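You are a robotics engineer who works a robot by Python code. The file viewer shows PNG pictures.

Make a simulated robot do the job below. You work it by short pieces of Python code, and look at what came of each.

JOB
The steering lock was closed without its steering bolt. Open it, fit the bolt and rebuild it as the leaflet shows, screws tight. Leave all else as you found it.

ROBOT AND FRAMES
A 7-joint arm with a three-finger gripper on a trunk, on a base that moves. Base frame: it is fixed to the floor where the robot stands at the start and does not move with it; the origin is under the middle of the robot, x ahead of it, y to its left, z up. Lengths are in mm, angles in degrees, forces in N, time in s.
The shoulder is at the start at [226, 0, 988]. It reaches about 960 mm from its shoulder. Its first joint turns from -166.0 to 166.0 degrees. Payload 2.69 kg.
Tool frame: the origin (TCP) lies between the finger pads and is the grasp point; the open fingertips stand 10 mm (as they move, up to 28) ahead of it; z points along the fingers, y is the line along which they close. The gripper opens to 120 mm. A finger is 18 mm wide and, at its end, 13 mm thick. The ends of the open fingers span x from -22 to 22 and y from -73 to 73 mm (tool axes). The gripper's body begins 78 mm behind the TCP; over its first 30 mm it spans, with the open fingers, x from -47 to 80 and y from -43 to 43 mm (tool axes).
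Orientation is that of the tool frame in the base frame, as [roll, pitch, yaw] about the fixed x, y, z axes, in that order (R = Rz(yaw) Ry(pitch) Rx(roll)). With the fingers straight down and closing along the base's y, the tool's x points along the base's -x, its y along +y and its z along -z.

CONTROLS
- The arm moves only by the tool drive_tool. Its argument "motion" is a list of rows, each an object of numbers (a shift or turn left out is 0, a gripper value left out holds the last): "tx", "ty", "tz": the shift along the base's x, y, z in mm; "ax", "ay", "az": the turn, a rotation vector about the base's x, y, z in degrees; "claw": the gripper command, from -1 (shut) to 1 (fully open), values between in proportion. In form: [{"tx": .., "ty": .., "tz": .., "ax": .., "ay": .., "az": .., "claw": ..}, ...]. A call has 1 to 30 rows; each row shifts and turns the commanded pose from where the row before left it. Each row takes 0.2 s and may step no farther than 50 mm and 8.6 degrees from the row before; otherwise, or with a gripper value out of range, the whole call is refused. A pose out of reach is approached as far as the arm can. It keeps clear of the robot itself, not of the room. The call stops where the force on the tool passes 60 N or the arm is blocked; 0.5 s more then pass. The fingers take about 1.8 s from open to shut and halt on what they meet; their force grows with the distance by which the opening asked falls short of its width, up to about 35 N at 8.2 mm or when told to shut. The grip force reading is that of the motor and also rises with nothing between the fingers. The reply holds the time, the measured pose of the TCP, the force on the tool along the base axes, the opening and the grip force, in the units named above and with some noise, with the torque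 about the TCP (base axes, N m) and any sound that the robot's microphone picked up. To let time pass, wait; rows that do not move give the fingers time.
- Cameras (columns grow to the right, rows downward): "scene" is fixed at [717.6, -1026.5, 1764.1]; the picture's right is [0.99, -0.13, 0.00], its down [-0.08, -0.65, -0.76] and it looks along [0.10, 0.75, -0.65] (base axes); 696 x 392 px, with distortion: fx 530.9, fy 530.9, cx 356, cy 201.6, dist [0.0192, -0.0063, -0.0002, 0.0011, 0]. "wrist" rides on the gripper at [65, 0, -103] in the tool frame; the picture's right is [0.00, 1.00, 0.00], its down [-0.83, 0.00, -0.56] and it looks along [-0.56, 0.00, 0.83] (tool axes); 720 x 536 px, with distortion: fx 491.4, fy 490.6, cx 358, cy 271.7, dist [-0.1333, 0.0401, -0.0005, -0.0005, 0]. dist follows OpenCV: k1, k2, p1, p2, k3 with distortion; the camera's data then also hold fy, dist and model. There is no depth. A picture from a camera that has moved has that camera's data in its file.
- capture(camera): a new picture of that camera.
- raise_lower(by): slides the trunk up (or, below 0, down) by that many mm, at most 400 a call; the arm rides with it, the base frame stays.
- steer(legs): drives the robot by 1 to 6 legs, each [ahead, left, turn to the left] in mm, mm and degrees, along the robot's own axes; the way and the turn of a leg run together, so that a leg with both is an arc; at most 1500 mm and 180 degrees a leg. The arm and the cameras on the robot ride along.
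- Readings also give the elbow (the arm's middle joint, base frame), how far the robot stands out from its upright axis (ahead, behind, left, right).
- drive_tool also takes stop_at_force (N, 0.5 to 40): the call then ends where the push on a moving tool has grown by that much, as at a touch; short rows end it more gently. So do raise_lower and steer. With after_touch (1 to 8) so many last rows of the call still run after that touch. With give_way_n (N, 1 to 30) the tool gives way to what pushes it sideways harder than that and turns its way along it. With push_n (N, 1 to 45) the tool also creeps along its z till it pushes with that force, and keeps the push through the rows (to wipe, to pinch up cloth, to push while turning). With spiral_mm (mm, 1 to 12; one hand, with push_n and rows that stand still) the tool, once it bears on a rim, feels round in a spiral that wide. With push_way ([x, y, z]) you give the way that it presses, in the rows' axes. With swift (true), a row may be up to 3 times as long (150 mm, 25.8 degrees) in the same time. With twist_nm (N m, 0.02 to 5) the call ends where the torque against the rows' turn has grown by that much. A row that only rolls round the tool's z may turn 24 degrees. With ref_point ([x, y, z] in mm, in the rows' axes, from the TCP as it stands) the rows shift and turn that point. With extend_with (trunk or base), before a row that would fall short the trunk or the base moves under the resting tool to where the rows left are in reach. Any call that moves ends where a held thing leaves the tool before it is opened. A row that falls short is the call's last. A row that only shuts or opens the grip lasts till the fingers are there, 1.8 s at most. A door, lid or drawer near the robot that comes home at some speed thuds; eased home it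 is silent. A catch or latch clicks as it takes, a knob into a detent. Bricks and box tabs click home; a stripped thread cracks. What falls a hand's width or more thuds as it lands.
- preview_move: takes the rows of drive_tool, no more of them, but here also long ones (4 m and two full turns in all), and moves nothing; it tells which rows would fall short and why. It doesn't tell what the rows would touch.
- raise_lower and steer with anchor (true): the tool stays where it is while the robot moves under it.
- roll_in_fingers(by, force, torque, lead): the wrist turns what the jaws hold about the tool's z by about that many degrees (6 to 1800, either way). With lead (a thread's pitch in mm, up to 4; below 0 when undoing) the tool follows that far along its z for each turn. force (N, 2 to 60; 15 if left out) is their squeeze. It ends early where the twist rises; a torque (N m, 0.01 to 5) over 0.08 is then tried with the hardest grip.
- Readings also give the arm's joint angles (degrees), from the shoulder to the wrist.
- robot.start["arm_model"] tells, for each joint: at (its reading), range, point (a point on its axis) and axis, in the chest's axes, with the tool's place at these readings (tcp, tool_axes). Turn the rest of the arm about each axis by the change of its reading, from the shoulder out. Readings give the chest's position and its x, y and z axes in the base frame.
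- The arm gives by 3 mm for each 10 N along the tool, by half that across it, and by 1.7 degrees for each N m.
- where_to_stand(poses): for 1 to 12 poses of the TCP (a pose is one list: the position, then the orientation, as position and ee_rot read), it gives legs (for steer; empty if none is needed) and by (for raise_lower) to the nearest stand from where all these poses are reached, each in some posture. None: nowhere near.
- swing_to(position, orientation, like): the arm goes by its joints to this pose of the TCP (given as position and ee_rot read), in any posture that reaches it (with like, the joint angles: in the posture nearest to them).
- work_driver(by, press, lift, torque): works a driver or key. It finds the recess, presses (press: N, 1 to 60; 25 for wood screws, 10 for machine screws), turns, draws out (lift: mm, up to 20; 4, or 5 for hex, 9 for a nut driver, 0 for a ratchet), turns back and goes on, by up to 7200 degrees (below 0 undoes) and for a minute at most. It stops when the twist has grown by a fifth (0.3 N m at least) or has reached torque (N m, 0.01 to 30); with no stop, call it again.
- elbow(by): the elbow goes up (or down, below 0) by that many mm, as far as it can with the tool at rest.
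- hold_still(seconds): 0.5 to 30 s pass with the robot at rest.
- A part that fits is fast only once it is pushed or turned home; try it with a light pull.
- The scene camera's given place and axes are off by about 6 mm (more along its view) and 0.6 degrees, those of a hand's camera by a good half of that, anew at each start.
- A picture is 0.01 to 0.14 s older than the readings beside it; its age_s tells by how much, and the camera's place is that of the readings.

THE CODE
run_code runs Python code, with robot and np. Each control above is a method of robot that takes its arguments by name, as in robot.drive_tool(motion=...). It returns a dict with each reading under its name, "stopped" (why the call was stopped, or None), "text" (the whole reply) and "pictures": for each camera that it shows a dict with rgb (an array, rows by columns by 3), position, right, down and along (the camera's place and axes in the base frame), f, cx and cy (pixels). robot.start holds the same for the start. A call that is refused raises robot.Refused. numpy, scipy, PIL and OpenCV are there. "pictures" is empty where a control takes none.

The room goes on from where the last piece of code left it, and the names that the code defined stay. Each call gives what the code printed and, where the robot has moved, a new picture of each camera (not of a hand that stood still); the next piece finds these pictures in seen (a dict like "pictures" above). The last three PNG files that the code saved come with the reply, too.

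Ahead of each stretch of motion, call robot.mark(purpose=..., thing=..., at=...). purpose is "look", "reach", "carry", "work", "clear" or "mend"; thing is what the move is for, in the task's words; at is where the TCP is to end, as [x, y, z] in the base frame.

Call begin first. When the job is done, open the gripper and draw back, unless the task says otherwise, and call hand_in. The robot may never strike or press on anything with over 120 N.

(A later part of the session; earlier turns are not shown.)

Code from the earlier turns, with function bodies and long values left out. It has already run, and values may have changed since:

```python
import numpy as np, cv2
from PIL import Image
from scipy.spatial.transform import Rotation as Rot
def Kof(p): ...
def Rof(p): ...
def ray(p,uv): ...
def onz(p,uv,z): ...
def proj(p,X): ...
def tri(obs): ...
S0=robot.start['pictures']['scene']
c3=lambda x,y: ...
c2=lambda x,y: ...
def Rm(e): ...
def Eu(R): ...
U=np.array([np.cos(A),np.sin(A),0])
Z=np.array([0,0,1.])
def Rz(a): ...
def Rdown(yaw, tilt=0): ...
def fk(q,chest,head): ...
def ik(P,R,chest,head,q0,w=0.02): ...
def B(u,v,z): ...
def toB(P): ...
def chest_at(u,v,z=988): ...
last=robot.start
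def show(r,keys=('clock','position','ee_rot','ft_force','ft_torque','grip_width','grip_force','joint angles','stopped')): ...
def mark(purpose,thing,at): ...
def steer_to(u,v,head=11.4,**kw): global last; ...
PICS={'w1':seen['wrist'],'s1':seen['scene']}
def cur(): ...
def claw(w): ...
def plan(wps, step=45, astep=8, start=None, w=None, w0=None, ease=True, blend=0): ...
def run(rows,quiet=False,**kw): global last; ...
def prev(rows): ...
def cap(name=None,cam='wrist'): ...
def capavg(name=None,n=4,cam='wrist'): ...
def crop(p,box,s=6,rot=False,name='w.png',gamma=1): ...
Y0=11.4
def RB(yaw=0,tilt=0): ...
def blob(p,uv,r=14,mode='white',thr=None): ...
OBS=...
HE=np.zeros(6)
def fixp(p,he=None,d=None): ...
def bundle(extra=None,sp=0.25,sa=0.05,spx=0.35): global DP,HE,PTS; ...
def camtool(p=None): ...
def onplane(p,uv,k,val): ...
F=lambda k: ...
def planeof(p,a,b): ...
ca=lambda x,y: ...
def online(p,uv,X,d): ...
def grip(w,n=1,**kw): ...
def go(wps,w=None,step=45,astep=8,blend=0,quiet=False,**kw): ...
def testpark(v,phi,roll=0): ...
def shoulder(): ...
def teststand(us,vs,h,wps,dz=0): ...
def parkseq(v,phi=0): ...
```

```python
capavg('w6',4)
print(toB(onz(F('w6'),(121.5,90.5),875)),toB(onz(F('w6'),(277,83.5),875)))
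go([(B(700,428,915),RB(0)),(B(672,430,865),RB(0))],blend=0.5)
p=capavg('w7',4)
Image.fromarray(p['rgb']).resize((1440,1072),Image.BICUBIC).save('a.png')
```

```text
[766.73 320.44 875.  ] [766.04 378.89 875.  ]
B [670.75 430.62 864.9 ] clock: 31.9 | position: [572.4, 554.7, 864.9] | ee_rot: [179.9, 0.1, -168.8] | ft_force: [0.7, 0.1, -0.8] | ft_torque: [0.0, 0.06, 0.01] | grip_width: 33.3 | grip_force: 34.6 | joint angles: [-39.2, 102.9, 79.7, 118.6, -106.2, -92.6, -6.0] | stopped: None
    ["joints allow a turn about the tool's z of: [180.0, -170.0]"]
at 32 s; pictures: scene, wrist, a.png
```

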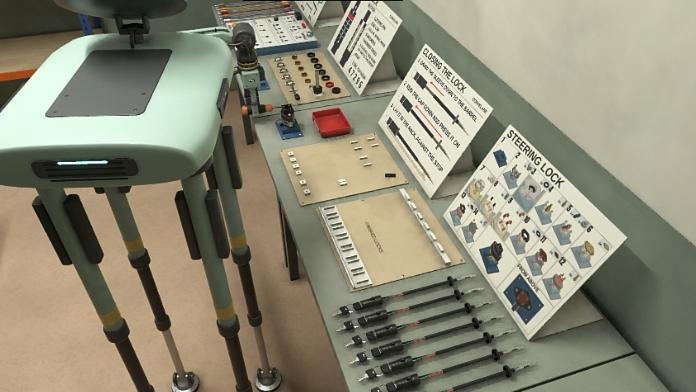

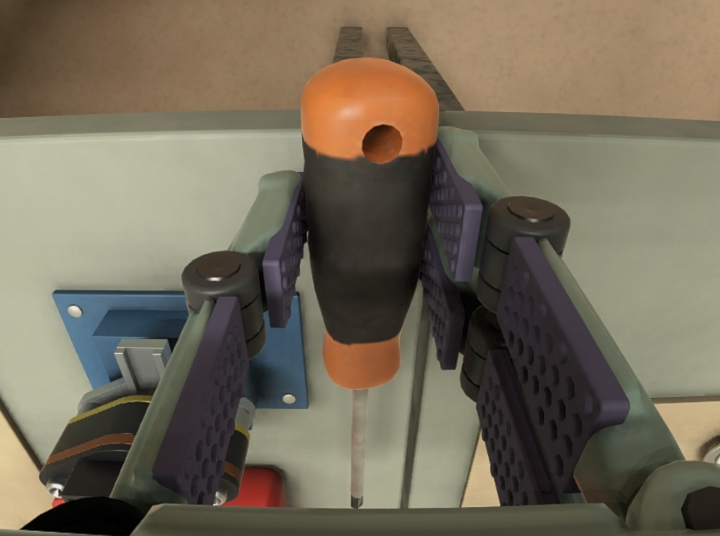

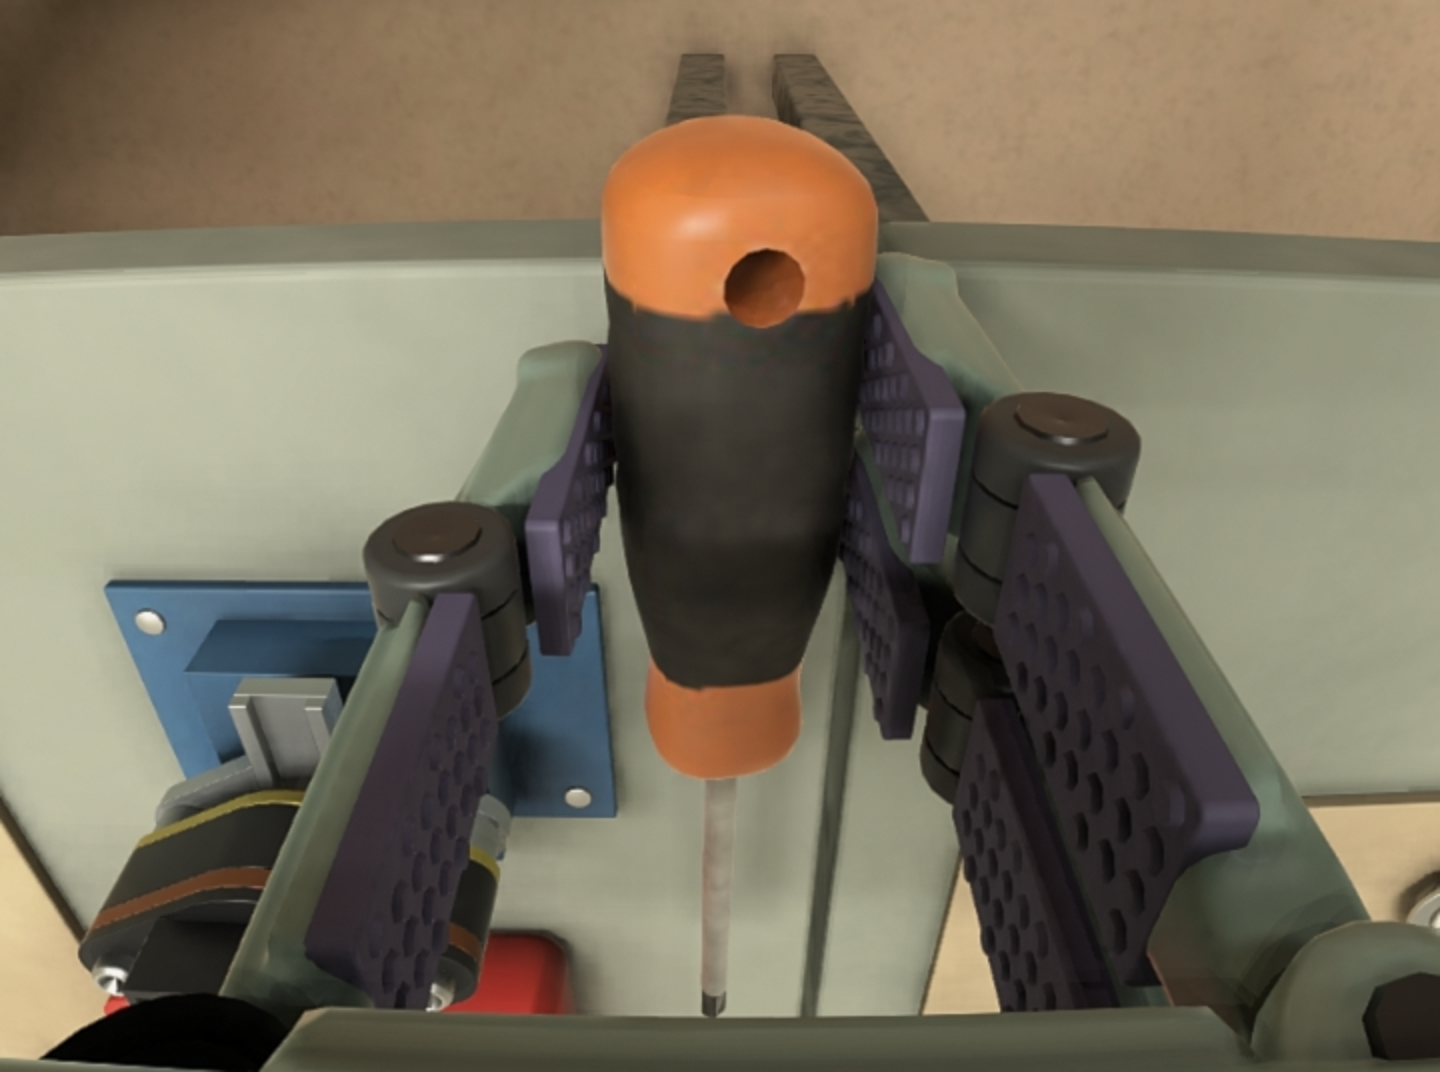

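```python
p=F('w7')
for uv in [(290,129),(290,136),(100,134),(600,135)]: print(toB(onz(p,uv,800)))
print(toB(onz(p,(299,293),803)),toB(onz(p,(308,406),803)),toB(onz(p,(54,292),803)))
ue=toB(onz(p,(290,129),800))[0]
PK=B(ue+0.5,430,831.7)
go([(PK+Z*5,RB(0))],step=20)
r=run([dict(tz=-2)]*4,stop_at_force=2.5)
```

```text
[662.66 405.21 800.  ]
[665.2  405.06 800.  ]
[663.24 336.01 800.  ]
[662.74 516.07 800.  ]
[731.58 404.63 803.  ] [802.79 404.51 803.  ] [732.21 295.97 803.  ]
B [663.82 430.18 836.6 ] clock: 33.0 | position: [565.7, 552.9, 836.6] | ee_rot: [180.0, -0.1, -168.4] | ft_force: [0.3, -0.4, -1.1] | ft_torque: [0.01, 0.04, 0.02] | grip_width: 33.3 | grip_force: 34.8 | joint angles: [-40.4, 101.3, 82.9, 120.7, -103.4, -90.4, -6.4] | stopped: None
    ["joints allow a turn about the tool's z of: [180.0, -170.0]"]
B [663.16 431.43 831.3 ] clock: 34.4 | position: [564.8, 554.0, 831.3] | ee_rot: [180.0, -0.1, -168.4] | ft_force: [0.1, -0.2, 0.6] | ft_torque: [0.01, 0.05, 0.04] | grip_width: 33.3 | grip_force: 34.8 | joint angles: [-40.3, 100.8, 83.4, 120.9, -102.7, -90.1, -6.6] | stopped: stopped in row 4: the force on the tool changed by as much as was asked; the commanded pose now lies on the row's line, as far along as the tool got
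    ["joints allow a turn about the tool's z of: [180.0, -170.0]", "stopped in row 4: the force on the tool changed by as much as was asked; the commanded pose now lies on the row's line, as far along as the tool got"]
at 34 s; pictures: scene, wrist
```

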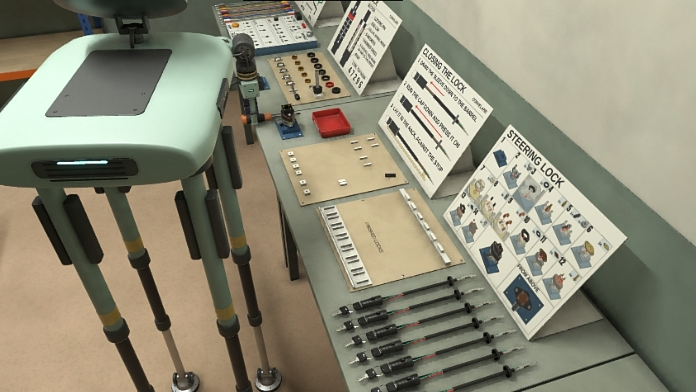

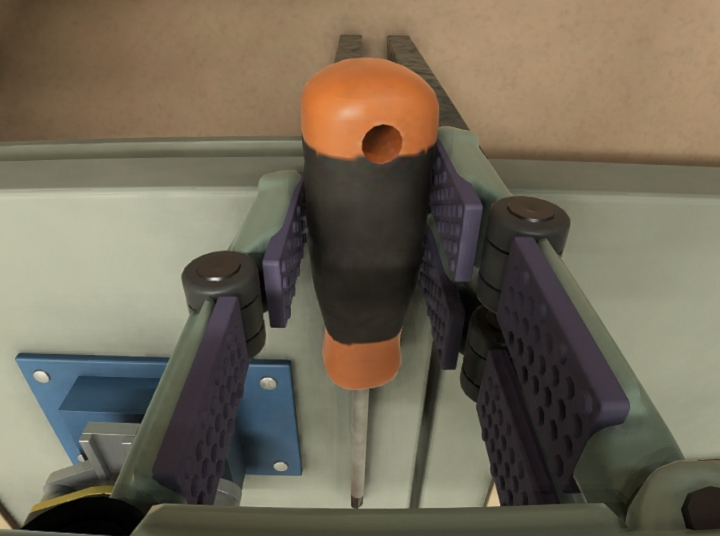

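```python
PARK=cur()
capavg('w8',3)
mark('reach','screwdriver',B(631,431,818))
grip(54)
p=capavg('w9',4)
Image.fromarray(p['rgb']).resize((1440,1072),Image.BICUBIC).save('a.png')
Image.fromarray(PICS['w4']['rgb']).resize((1440,1072),Image.BICUBIC).save('b.png')
```

```text
B [663.18 431.53 831.4 ] clock: 35.2 | position: [564.8, 554.1, 831.4] | ee_rot: [180.0, -0.1, -168.4] | ft_force: [0.5, 0.2, 0.5] | ft_torque: [0.0, -0.02, -0.04] | grip_width: 54.6 | grip_force: 0.1 | joint angles: [-40.3, 100.8, 83.4, 120.8, -102.7, -90.1, -6.6] | stopped: None
    ['mean force: [-0.12, 0.02, 0.07]', "joints allow a turn about the tool's z of: [180.0, -170.0]"]
at 35 s; pictures: scene, wrist, a.png, b.png
```

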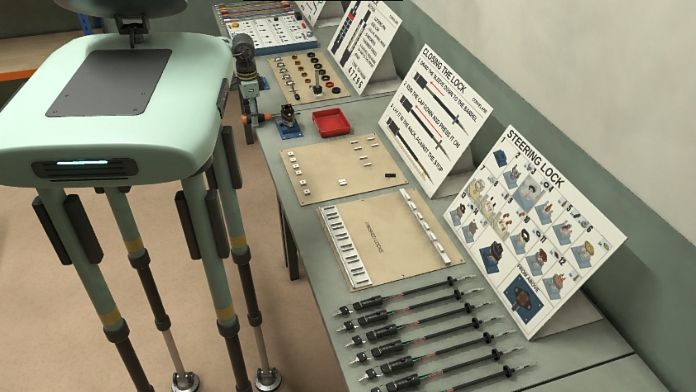

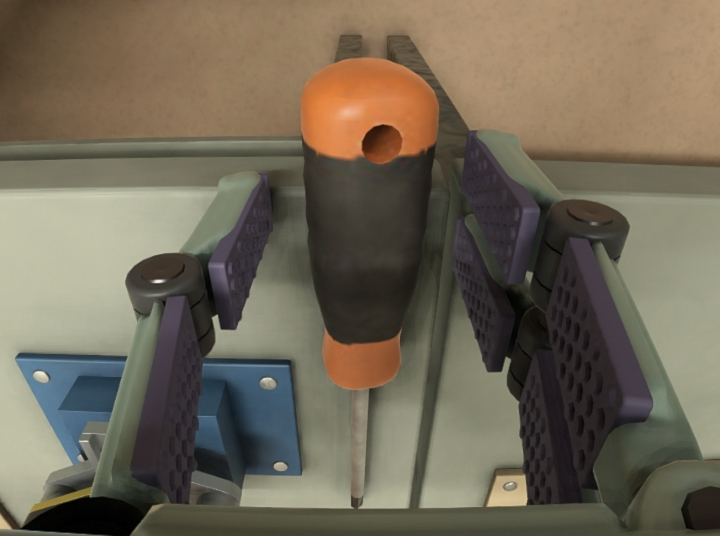

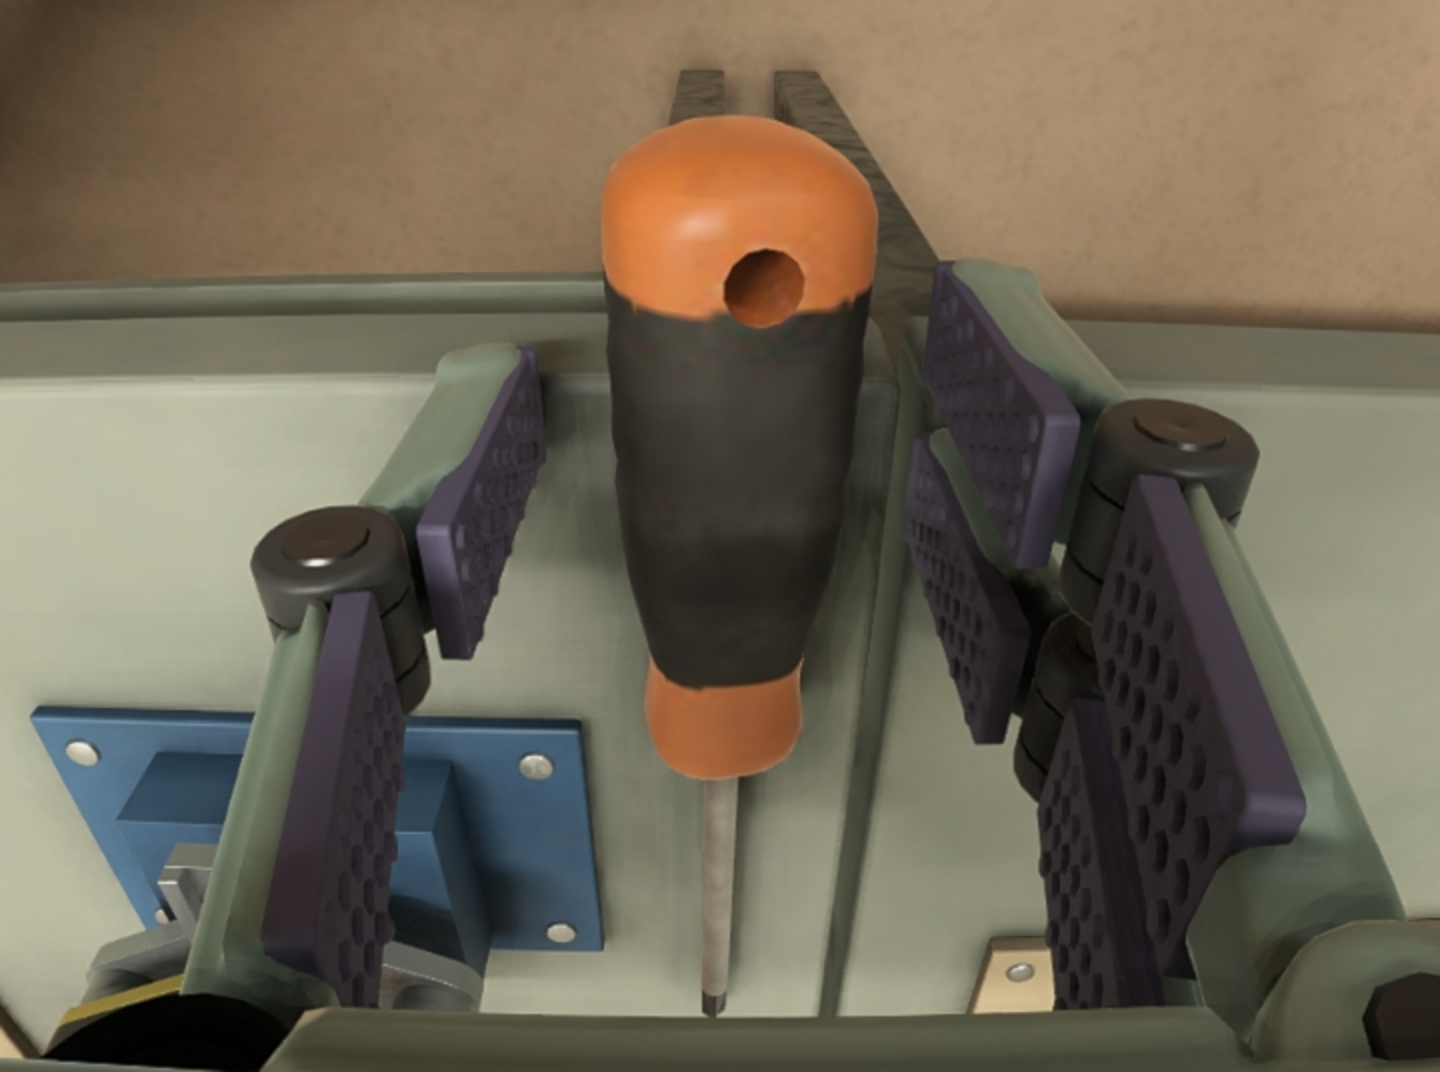

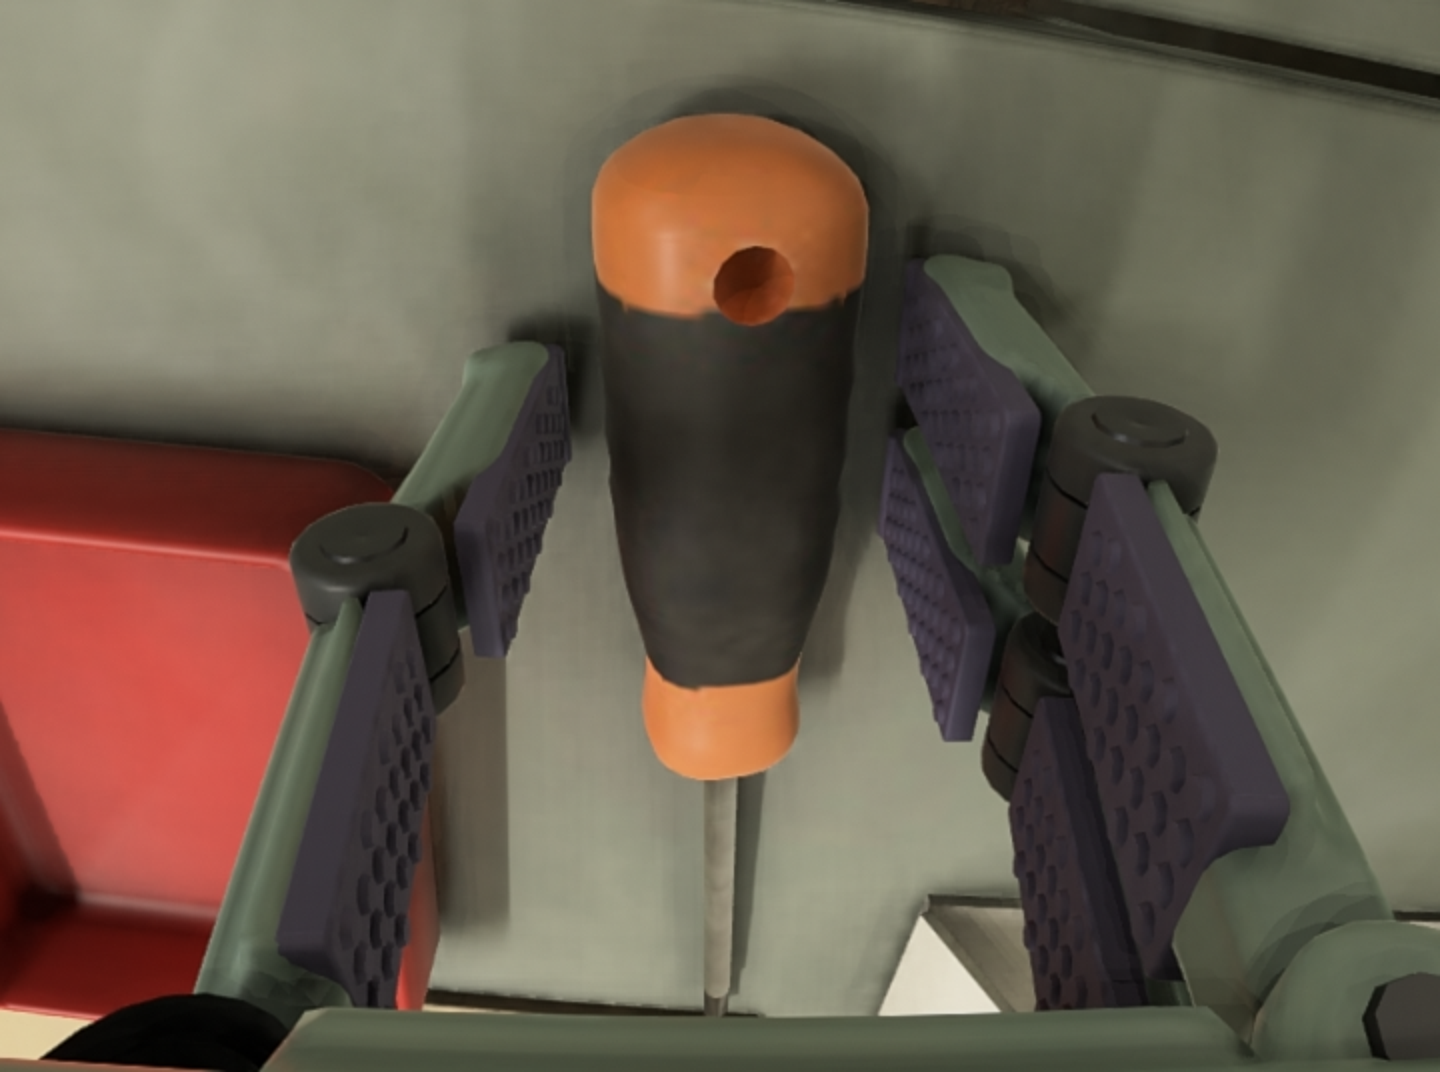

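```python
def addobs(n,d,r=8,mode='white',thr=None):
    OBS.setdefault(n,{})
    for k,uv in d.items():
        OBS[n][k]=blob(PICS[k],uv,r,mode,thr)[0] if mode else np.array(uv,float)
addobs('f1',{'w0':(557,401.5),'w7':(74.5,311),'w9':(41,376.5)},12,'white')
OBS['f1']['w5']=np.array([129.5,5.3])
addobs('f3',{'w7':(289,398.5),'w9':(280.5,466.5)},12,'white')
OBS['s3']['w5']=np.array([122.5,406.3])
for n,uv in {'r1':(53,335),'r5':(79,391),'r6':(34,389)}.items(): OBS[n]['w5']=blob(PICS['w5'],uv,30,'white',28)[0]
addobs('dblack',{'w3':(387,359),'w4':(358,497.5),'w1':ca(232,345)},mode=None)
addobs('dhole',{'w3':(362,47),'w4':(376.5,142.3)},mode=None)
addobs('sR',{'w0':(601.3,484.5),'w5':(113.5,100),'w6':(121.5,90.5)},mode=None)
bundle()
for n in ['f1','f3','dblack','dhole','sR','r1','s3']: print(n,toB(PTS[n]))
for k in DP: print(k,DP[k])
for w,pts in [(120,[(133,202),(146,260)]),(80,[(220,182),(228,236)]),(52,[(272,176),(277,230)])]:
    print(w,[onplane(camtool(),uv,1,-w/2) for uv in pts])
for w,pts in [(120,[(612,157),(594,219),(585,248),(571,299)]),(80,[(519,137),(508,197),(503,224),(493,273)]),(52,[(464,131),(457,190),(453,217),(447,266)])]:
    print(w,[onplane(camtool(),uv,1,w/2) for uv in pts])
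p=F('w9');print(toB(onz(p,(356.5,497.5),804)),toB(onz(p,(370,110),819)),toB(onz(p,(362,350),812)))
G=B(631,431.5,818.5);RH=RB(0,85)
swing=[(B(652,431.5,836),RB(0,22)),(B(638,431.5,834),RB(0,45)),(B(629,431.5,825),RB(0,68)),(G-U*2,RH)]
prev(plan(swing,astep=7))
```

```text
HE [-1.77  1.72  1.01 -0.25  0.14 -0.16] sd [0.6  1.52 2.19 0.08 0.08 0.05] rms 1.6070728172276083 max 18.090582155839943
f1 [740.2  304.18 805.3 ]
f3 [796.7  395.6  803.94]
dblack [1018.73  256.65  808.75]
dhole [1002.05  429.59  828.03]
sR [767.48 320.51 875.53]
r1 [945.52 198.84 812.23]
s3 [1024.56  227.26  805.91]
w0 [ 0.04  0.14  0.05 -0.04  0.   -0.01]
w1 [-0.09 -0.01 -0.03 -0.01 -0.01  0.03]
w2 [-0.1   0.01 -0.08  0.   -0.01 -0.02]
w3 [ 0.24  0.07 -0.01 -0.    0.02  0.02]
w4 [-0.25 -0.26  0.21  0.06 -0.   -0.02]
w5 [ 0.03 -0.22 -0.21  0.02 -0.03  0.01]
w6 [ 0.03  0.15  0.07 -0.02  0.01 -0.01]
w7 [ 0.2  -0.17 -0.04  0.02  0.03  0.  ]
w9 [-0.11  0.29  0.05 -0.03 -0.01 -0.01]
120 [array([  8.46, -60.  ,   9.8 ]), array([ -8.64, -60.  ,   8.48])]
80 [array([  8.05, -40.  ,  22.87]), array([ -9.1 , -40.  ,  22.43])]
52 [array([  7.92, -26.  ,  27.12]), array([ -9.57, -26.  ,  26.88])]
120 [array([22.47, 60.  ,  6.96]), array([ 5.28, 60.  ,  7.25]), array([-3.76, 60.  ,  7.54]), array([-20.54,  60.  ,   6.83])]
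80 [array([22.75, 40.  , 18.93]), array([ 5.42, 40.  , 19.36]), array([-3.14, 40.  , 19.47]), array([-20.64,  40.  ,  20.27])]
52 [array([23.19, 26.  , 21.48]), array([ 6.25, 26.  , 21.71]), array([-2.75, 26.  , 22.72]), array([-19.74,  26.  ,  22.72])]
[821.44 430.79 804.  ] [633.34 432.29 819.  ] [715.95 431.71 812.  ]
14 every row is in reach
at 35 s; pictures: scene, wrist
```

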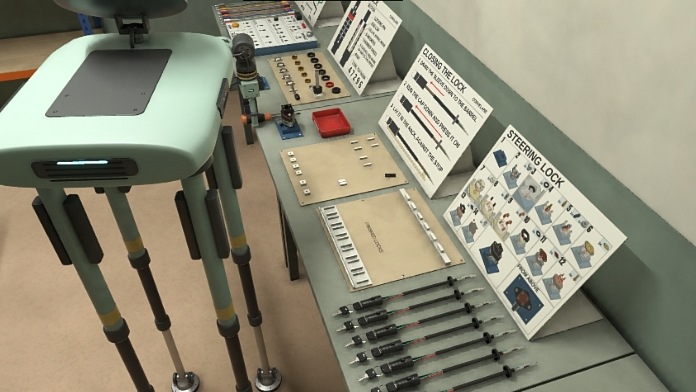

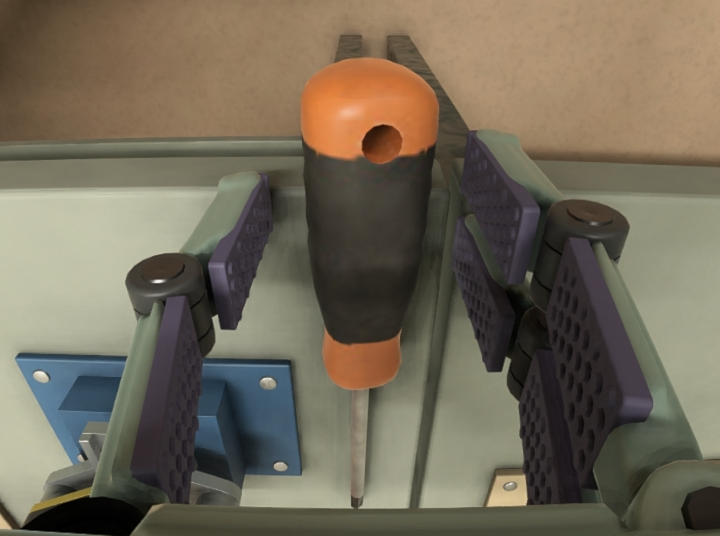

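```python
go(swing[:1],astep=7)
p=capavg('w10',4)
Image.fromarray(p['rgb']).resize((1440,1072),Image.BICUBIC).save('a.png')
def resid(th=1.0):
    for n in PTS:
        for k,uv in OBS[n].items():
            e=proj(fixp(PICS[k],HE,DP[k]),PTS[n])[0]-uv
            if np.linalg.norm(e)>th: print(n,k,e)
resid()
crop(PICS['w9'],(335,470,380,515),16,False,'b.png',0.8)
```

```text
B [653.37 429.43 836.8 ] clock: 36.6 | position: [555.6, 550.1, 836.8] | ee_rot: [179.9, 22.0, -168.4] | ft_force: [0.3, 0.4, 0.4] | ft_torque: [-0.03, -0.02, -0.01] | grip_width: 54.6 | grip_force: 0.1 | joint angles: [-56.4, 89.2, 78.5, 130.9, -96.7, -77.2, -0.4] | stopped: None
    ["joints allow a turn about the tool's z of: [170.0, -180.0]"]
r6 w5 [-1.06  6.33]
dblack w1 [-0.23  1.52]
at 37 s; pictures: scene, wrist, a.png, b.png
```

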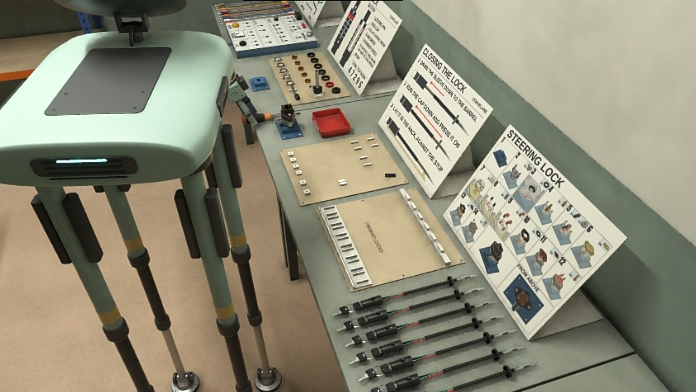

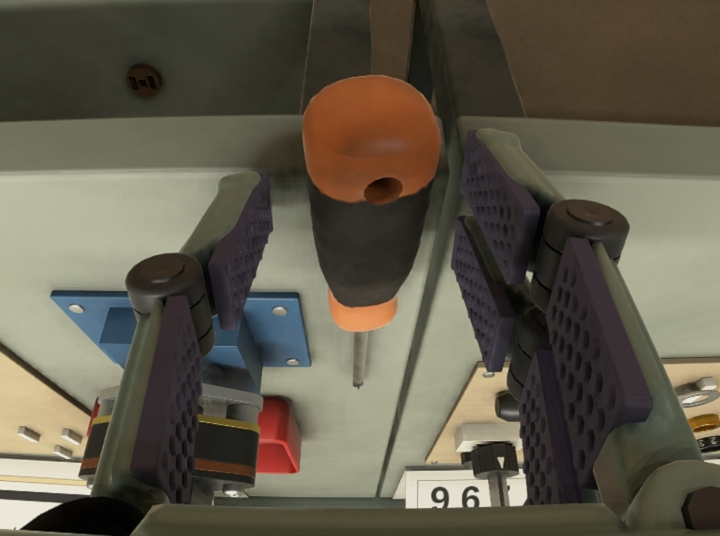

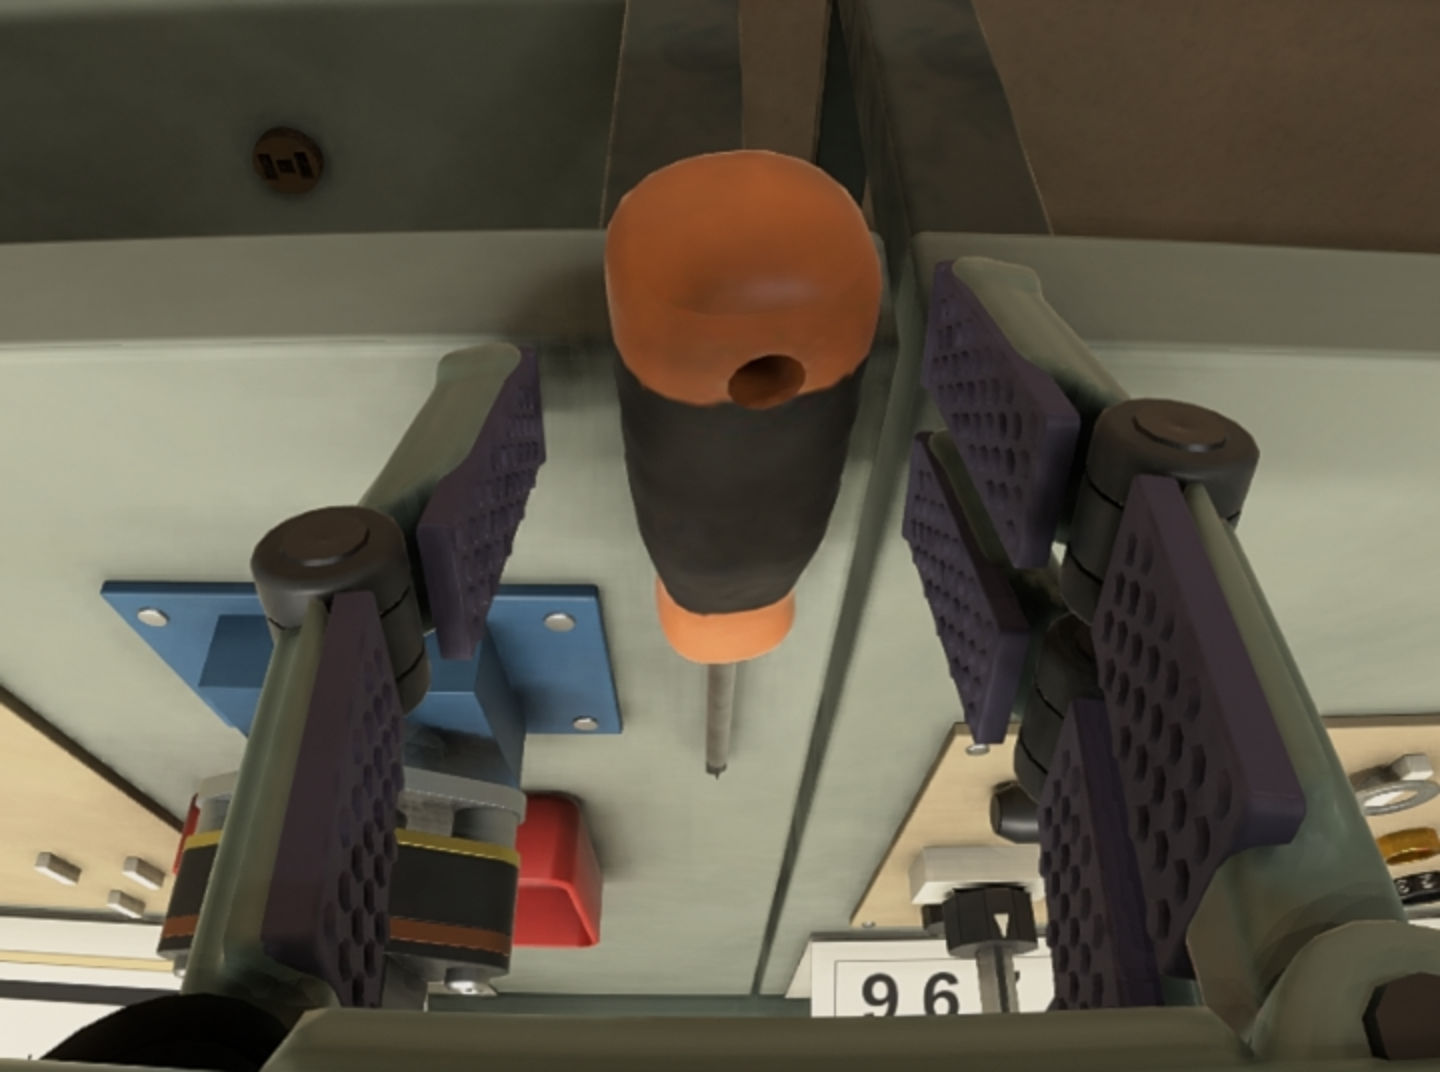

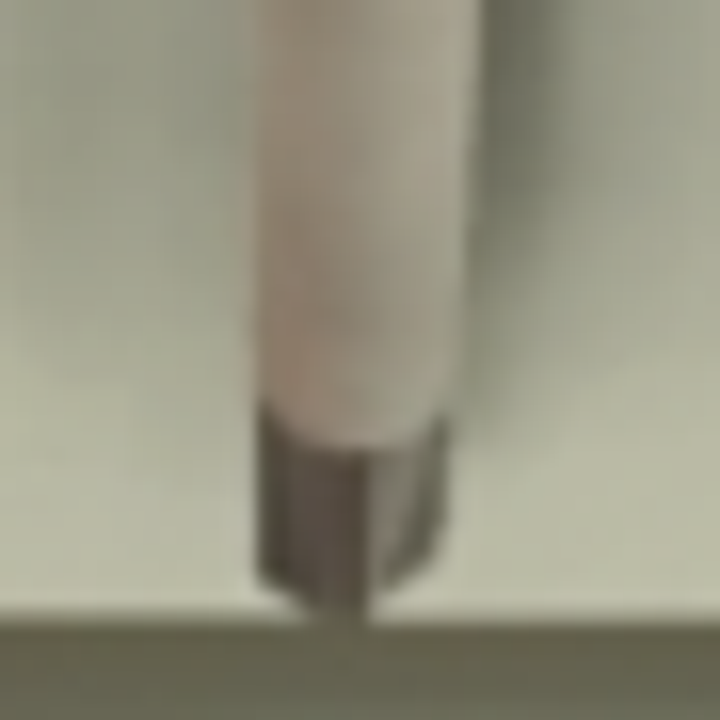

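```python
del OBS['r6']['w5'],OBS['dblack']['w1']
addobs('f1',{'w10':(76,308.5)},10);addobs('f3',{'w10':(292,361.5)},8)
addobs('f2',{'w9':(267.5,383),'w10':(279.5,311)},12)
addobs('pblack',{'w9':(356.5,497.6),'w10':(358,383.3)},mode=None)
addobs('phole',{'w9':(381.5,143.7),'w10':(382.5,190)},mode=None)
bundle();resid()
for n in ['f1','f2','f3','dblack','dhole','pblack','phole','sR','r1','s3']: print(n,toB(PTS[n]))
p=F('w10')
for uv in [(372,75),(372,137),(362,332),(358,388)]:
    o,d=ray(p,uv);o=toB(o);d=toB(d);print(uv,[ (u,round(o[2]+d[2]*(u-o[0])/d[0],1)) for u in (622,630,715,830)])
s=seen['scene'];crop(s,(235,105,305,135),20,False,'b.png');crop(PICS['w10'],(335,355,380,400),16,False,'a.png',0.8)
```

```text
HE [-1.65  2.79 -0.61 -0.21  0.18 -0.16] sd [0.6  0.87 1.04 0.08 0.08 0.05] rms 0.7228718046701569 max 6.749651018650736
f2 w9 [-1.12  0.02]
f2 w10 [ 2.36 -0.06]
f1 [739.99 304.6  807.35]
f2 [734.53 397.35 812.01]
f3 [795.82 396.11 806.41]
dblack [1018.72  259.98  813.43]
dhole [1002.08  430.52  833.73]
pblack [812.6  430.91 811.6 ]
phole [637.63 434.6  833.33]
sR [767.36 320.81 877.32]
r1 [945.55 199.24 813.71]
s3 [1024.6   227.74  807.47]
(372, 75) [(622, np.float64(812.4)), (630, np.float64(800.4)), (715, np.float64(672.9)), (830, np.float64(500.5))]
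(372, 137) [(622, np.float64(833.9)), (630, np.float64(824.5)), (715, np.float64(724.9)), (830, np.float64(590.1))]
(362, 332) [(622, np.float64(877.5)), (630, np.float64(873.4)), (715, np.float64(830.1)), (830, np.float64(771.5))]
(358, 388) [(622, np.float64(886.3)), (630, np.float64(883.3)), (715, np.float64(851.3)), (830, np.float64(808.2))]
at 37 s; pictures: b.png, a.png
```

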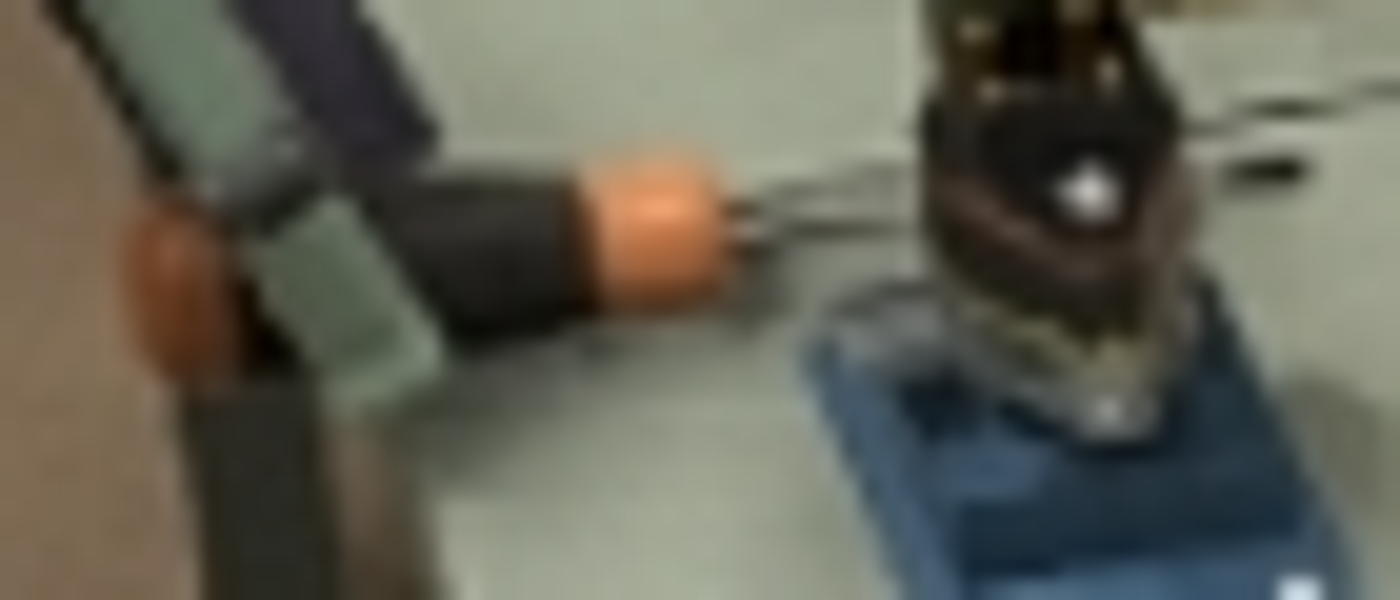

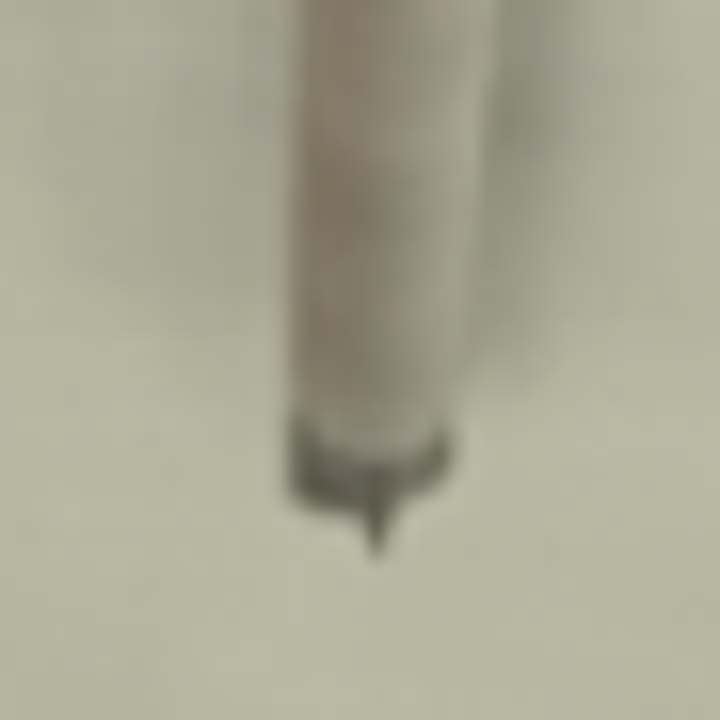

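```python
del OBS['f2'];bundle()
RH=RB(-0.3,86.7);G=B(630,431.8,817.8)
swing=[(B(638,431.8,834),RB(0,45)),(B(628,431.8,825),RB(0,68)),(G,RH)]
rows=plan(swing,astep=7);r=prev(rows)
if 'every row' in r['text']:
    run(rows);print(toB(last['elbow']))
    p=capavg('w11',3)
```

```text
HE [-1.6   2.85 -0.64 -0.21  0.17 -0.16] sd [0.6  0.87 1.04 0.08 0.08 0.05] rms 0.4423709054326408 max 1.4646897706943818
11 every row is in reach
B [629.41 433.04 817.1 ] clock: 39.0 | position: [531.4, 548.9, 817.1] | ee_rot: [177.1, 86.8, -171.7] | ft_force: [-0.8, 0.8, 0.1] | ft_torque: [0.0, 0.02, 0.01] | grip_width: 54.6 | grip_force: 0.1 | joint angles: [-100.9, 38.1, 99.8, 130.1, -110.7, -58.1, 57.6] | stopped: None
    ["joints allow a turn about the tool's z of: [120.0, -270.0]"]
[207.97 156.17 700.3 ]
at 39 s; pictures: scene, wrist
```

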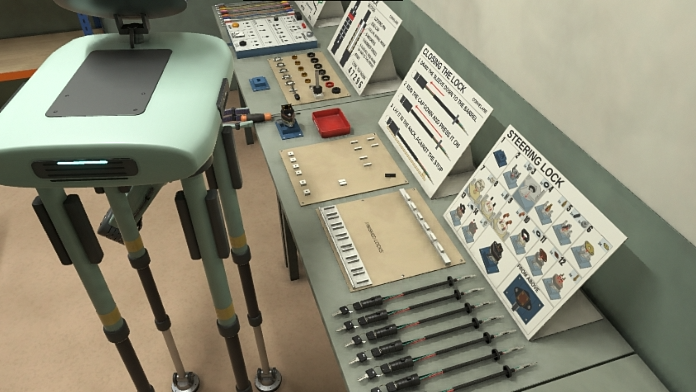

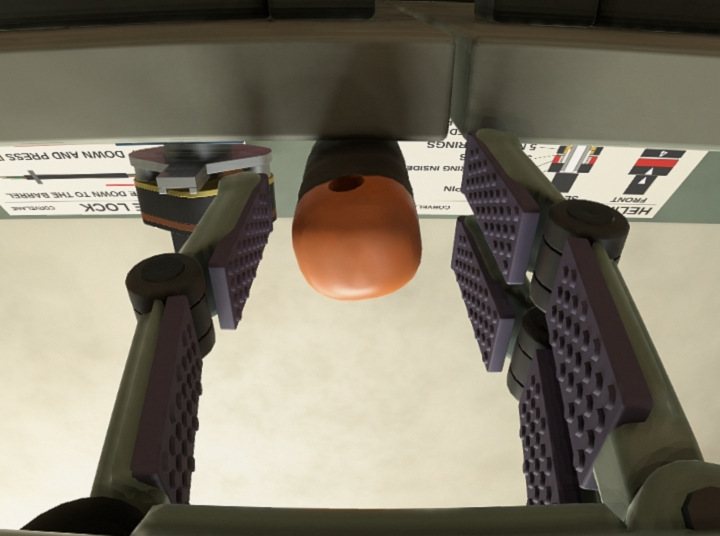

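```python
p=F('w11');o,d=ray(p,(345.5,183));o=toB(o);d=toB(d)
hb=o+d*(toB(PTS['phole'])[0]-1.5-o[0])/d[0];print(hb,toB(PTS['phole']),(hb+toB(PTS['phole']))/2)
o,d=ray(p,(250,140));o=toB(o);d=toB(d);print('edge',[o+d*(u-o[0])/d[0] for u in (660,662,664)])
o,d=ray(F('w10'),(290,169));o2=toB(o);d2=toB(d);print('edge',[o2+d2*(u-o2[0])/d2[0] for u in (660,662,664)])
print(toB(last['position']),toB(Rm(last['ee_rot'])[:,2]))
crop(PICS['w11'],(120,110,480,320),5,True,'a.png',0.7)
```

```text
[636.14 428.15 803.33] [637.64 434.63 833.43] [636.89 431.39 818.38]
edge [array([660.  , 400.27, 799.15]), array([662.  , 399.83, 799.71]), array([664.  , 399.39, 800.27])]
edge [array([660.  , 408.85, 804.09]), array([662.  , 408.48, 802.03]), array([664.  , 408.11, 799.97])]
[629.41 433.04 817.1 ] [ 1.   -0.   -0.06]
at 39 s; pictures: a.png
```

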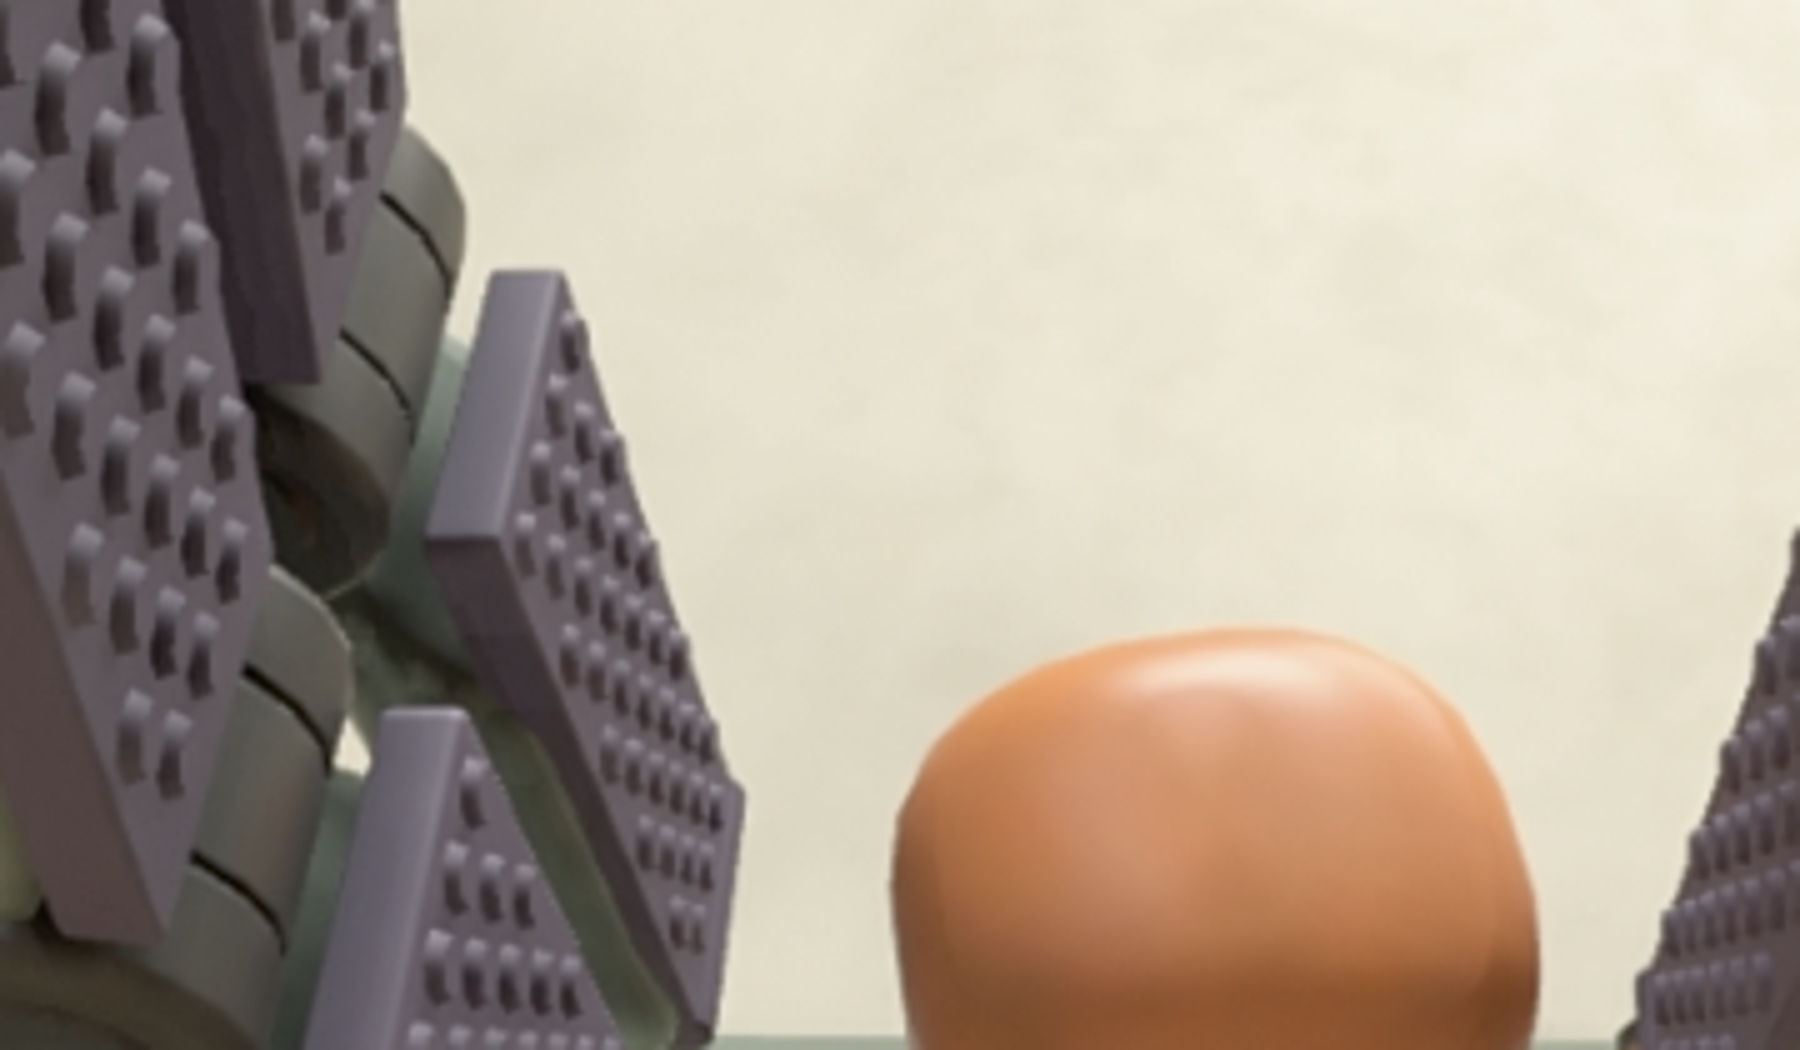

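```python
d=B(631,431.5,818.7)-cur()[0]
run([dict(tx=float(d[0]),ty=float(d[1]),tz=float(d[2]),claw=claw(42)),dict(claw=-1),dict(),dict(),dict()])
DGRIP=cur();capavg('w12',3)
lift=[(B(628,431.5,900),RH),(B(650,425,985),RB(0,60)),(B(725,395,1080),RB(0,20)),(B(767,379,1100),RB(0))]
rows=plan(lift,blend=0.8);prev(rows)
```

```text
B [632.21 431.76 818.3 ] clock: 40.6 | position: [534.4, 548.2, 818.3] | ee_rot: [177.0, 86.9, -171.8] | ft_force: [1.0, 0.3, 1.1] | ft_torque: [0.05, -0.11, -0.01] | grip_width: 32.8 | grip_force: 34.9 | joint angles: [-100.9, 38.0, 100.0, 130.5, -110.4, -57.8, 57.3] | stopped: None
    ['mean force: [0.28, 0.19, 1.29]', "joints allow a turn about the tool's z of: [120.0, -270.0]"]
14 every row is in reach
at 41 s; pictures: scene, wrist
```

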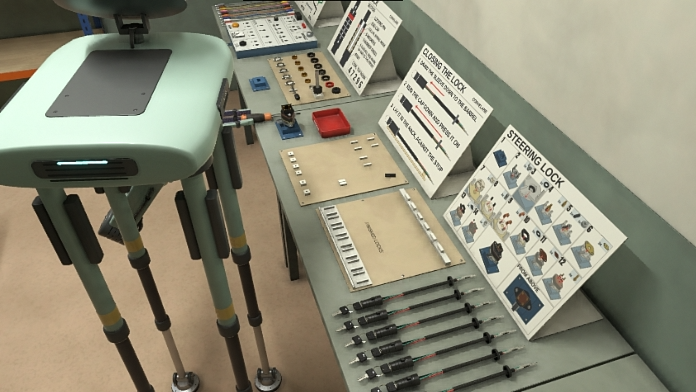

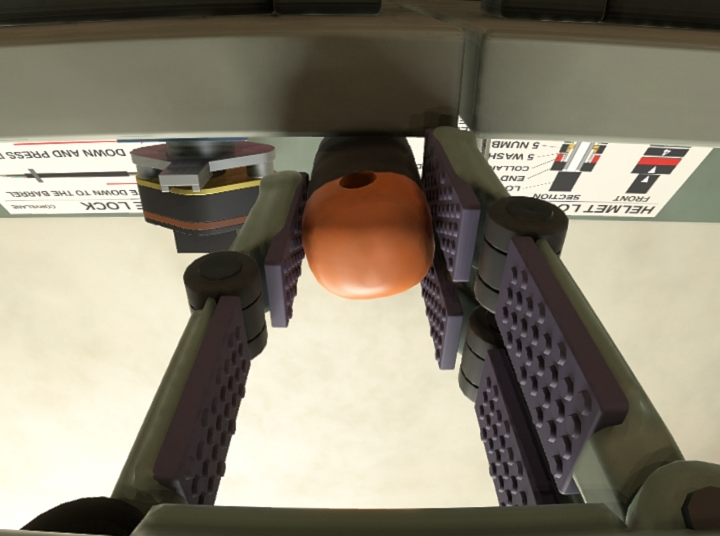

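```python
lift=[(B(628,431.5,905),RH),(B(650,425,1005),RB(0,60)),(B(725,395,1092),RB(0,20)),(B(767,379,1100),RB(0))]
rows=plan(lift,blend=0.8);r=prev(rows)
if 'every row' in r['text']:
    mark('carry','screwdriver',B(767,379,1100))
    run(rows);print(toB(last['elbow']))
    p=capavg('w13',5);crop(p,(220,0,500,200),6,False,'a.png',0.75)
```

```text
14 every row is in reach
B [ 765.33  377.07 1101.2 ] clock: 43.9 | position: [675.7, 520.9, 1101.2] | ee_rot: [-179.8, 0.1, -168.6] | ft_force: [0.4, -0.3, -0.7] | ft_torque: [-0.02, 0.0, -0.04] | grip_width: 32.8 | grip_force: 35.1 | joint angles: [-18.4, 121.6, 65.7, 89.1, -123.9, -110.9, -9.4] | stopped: None
    ["joints allow a turn about the tool's z of: [180.0, -160.0]"]
[ 435.64  402.43 1190.3 ]
at 44 s; pictures: scene, wrist, a.png
```

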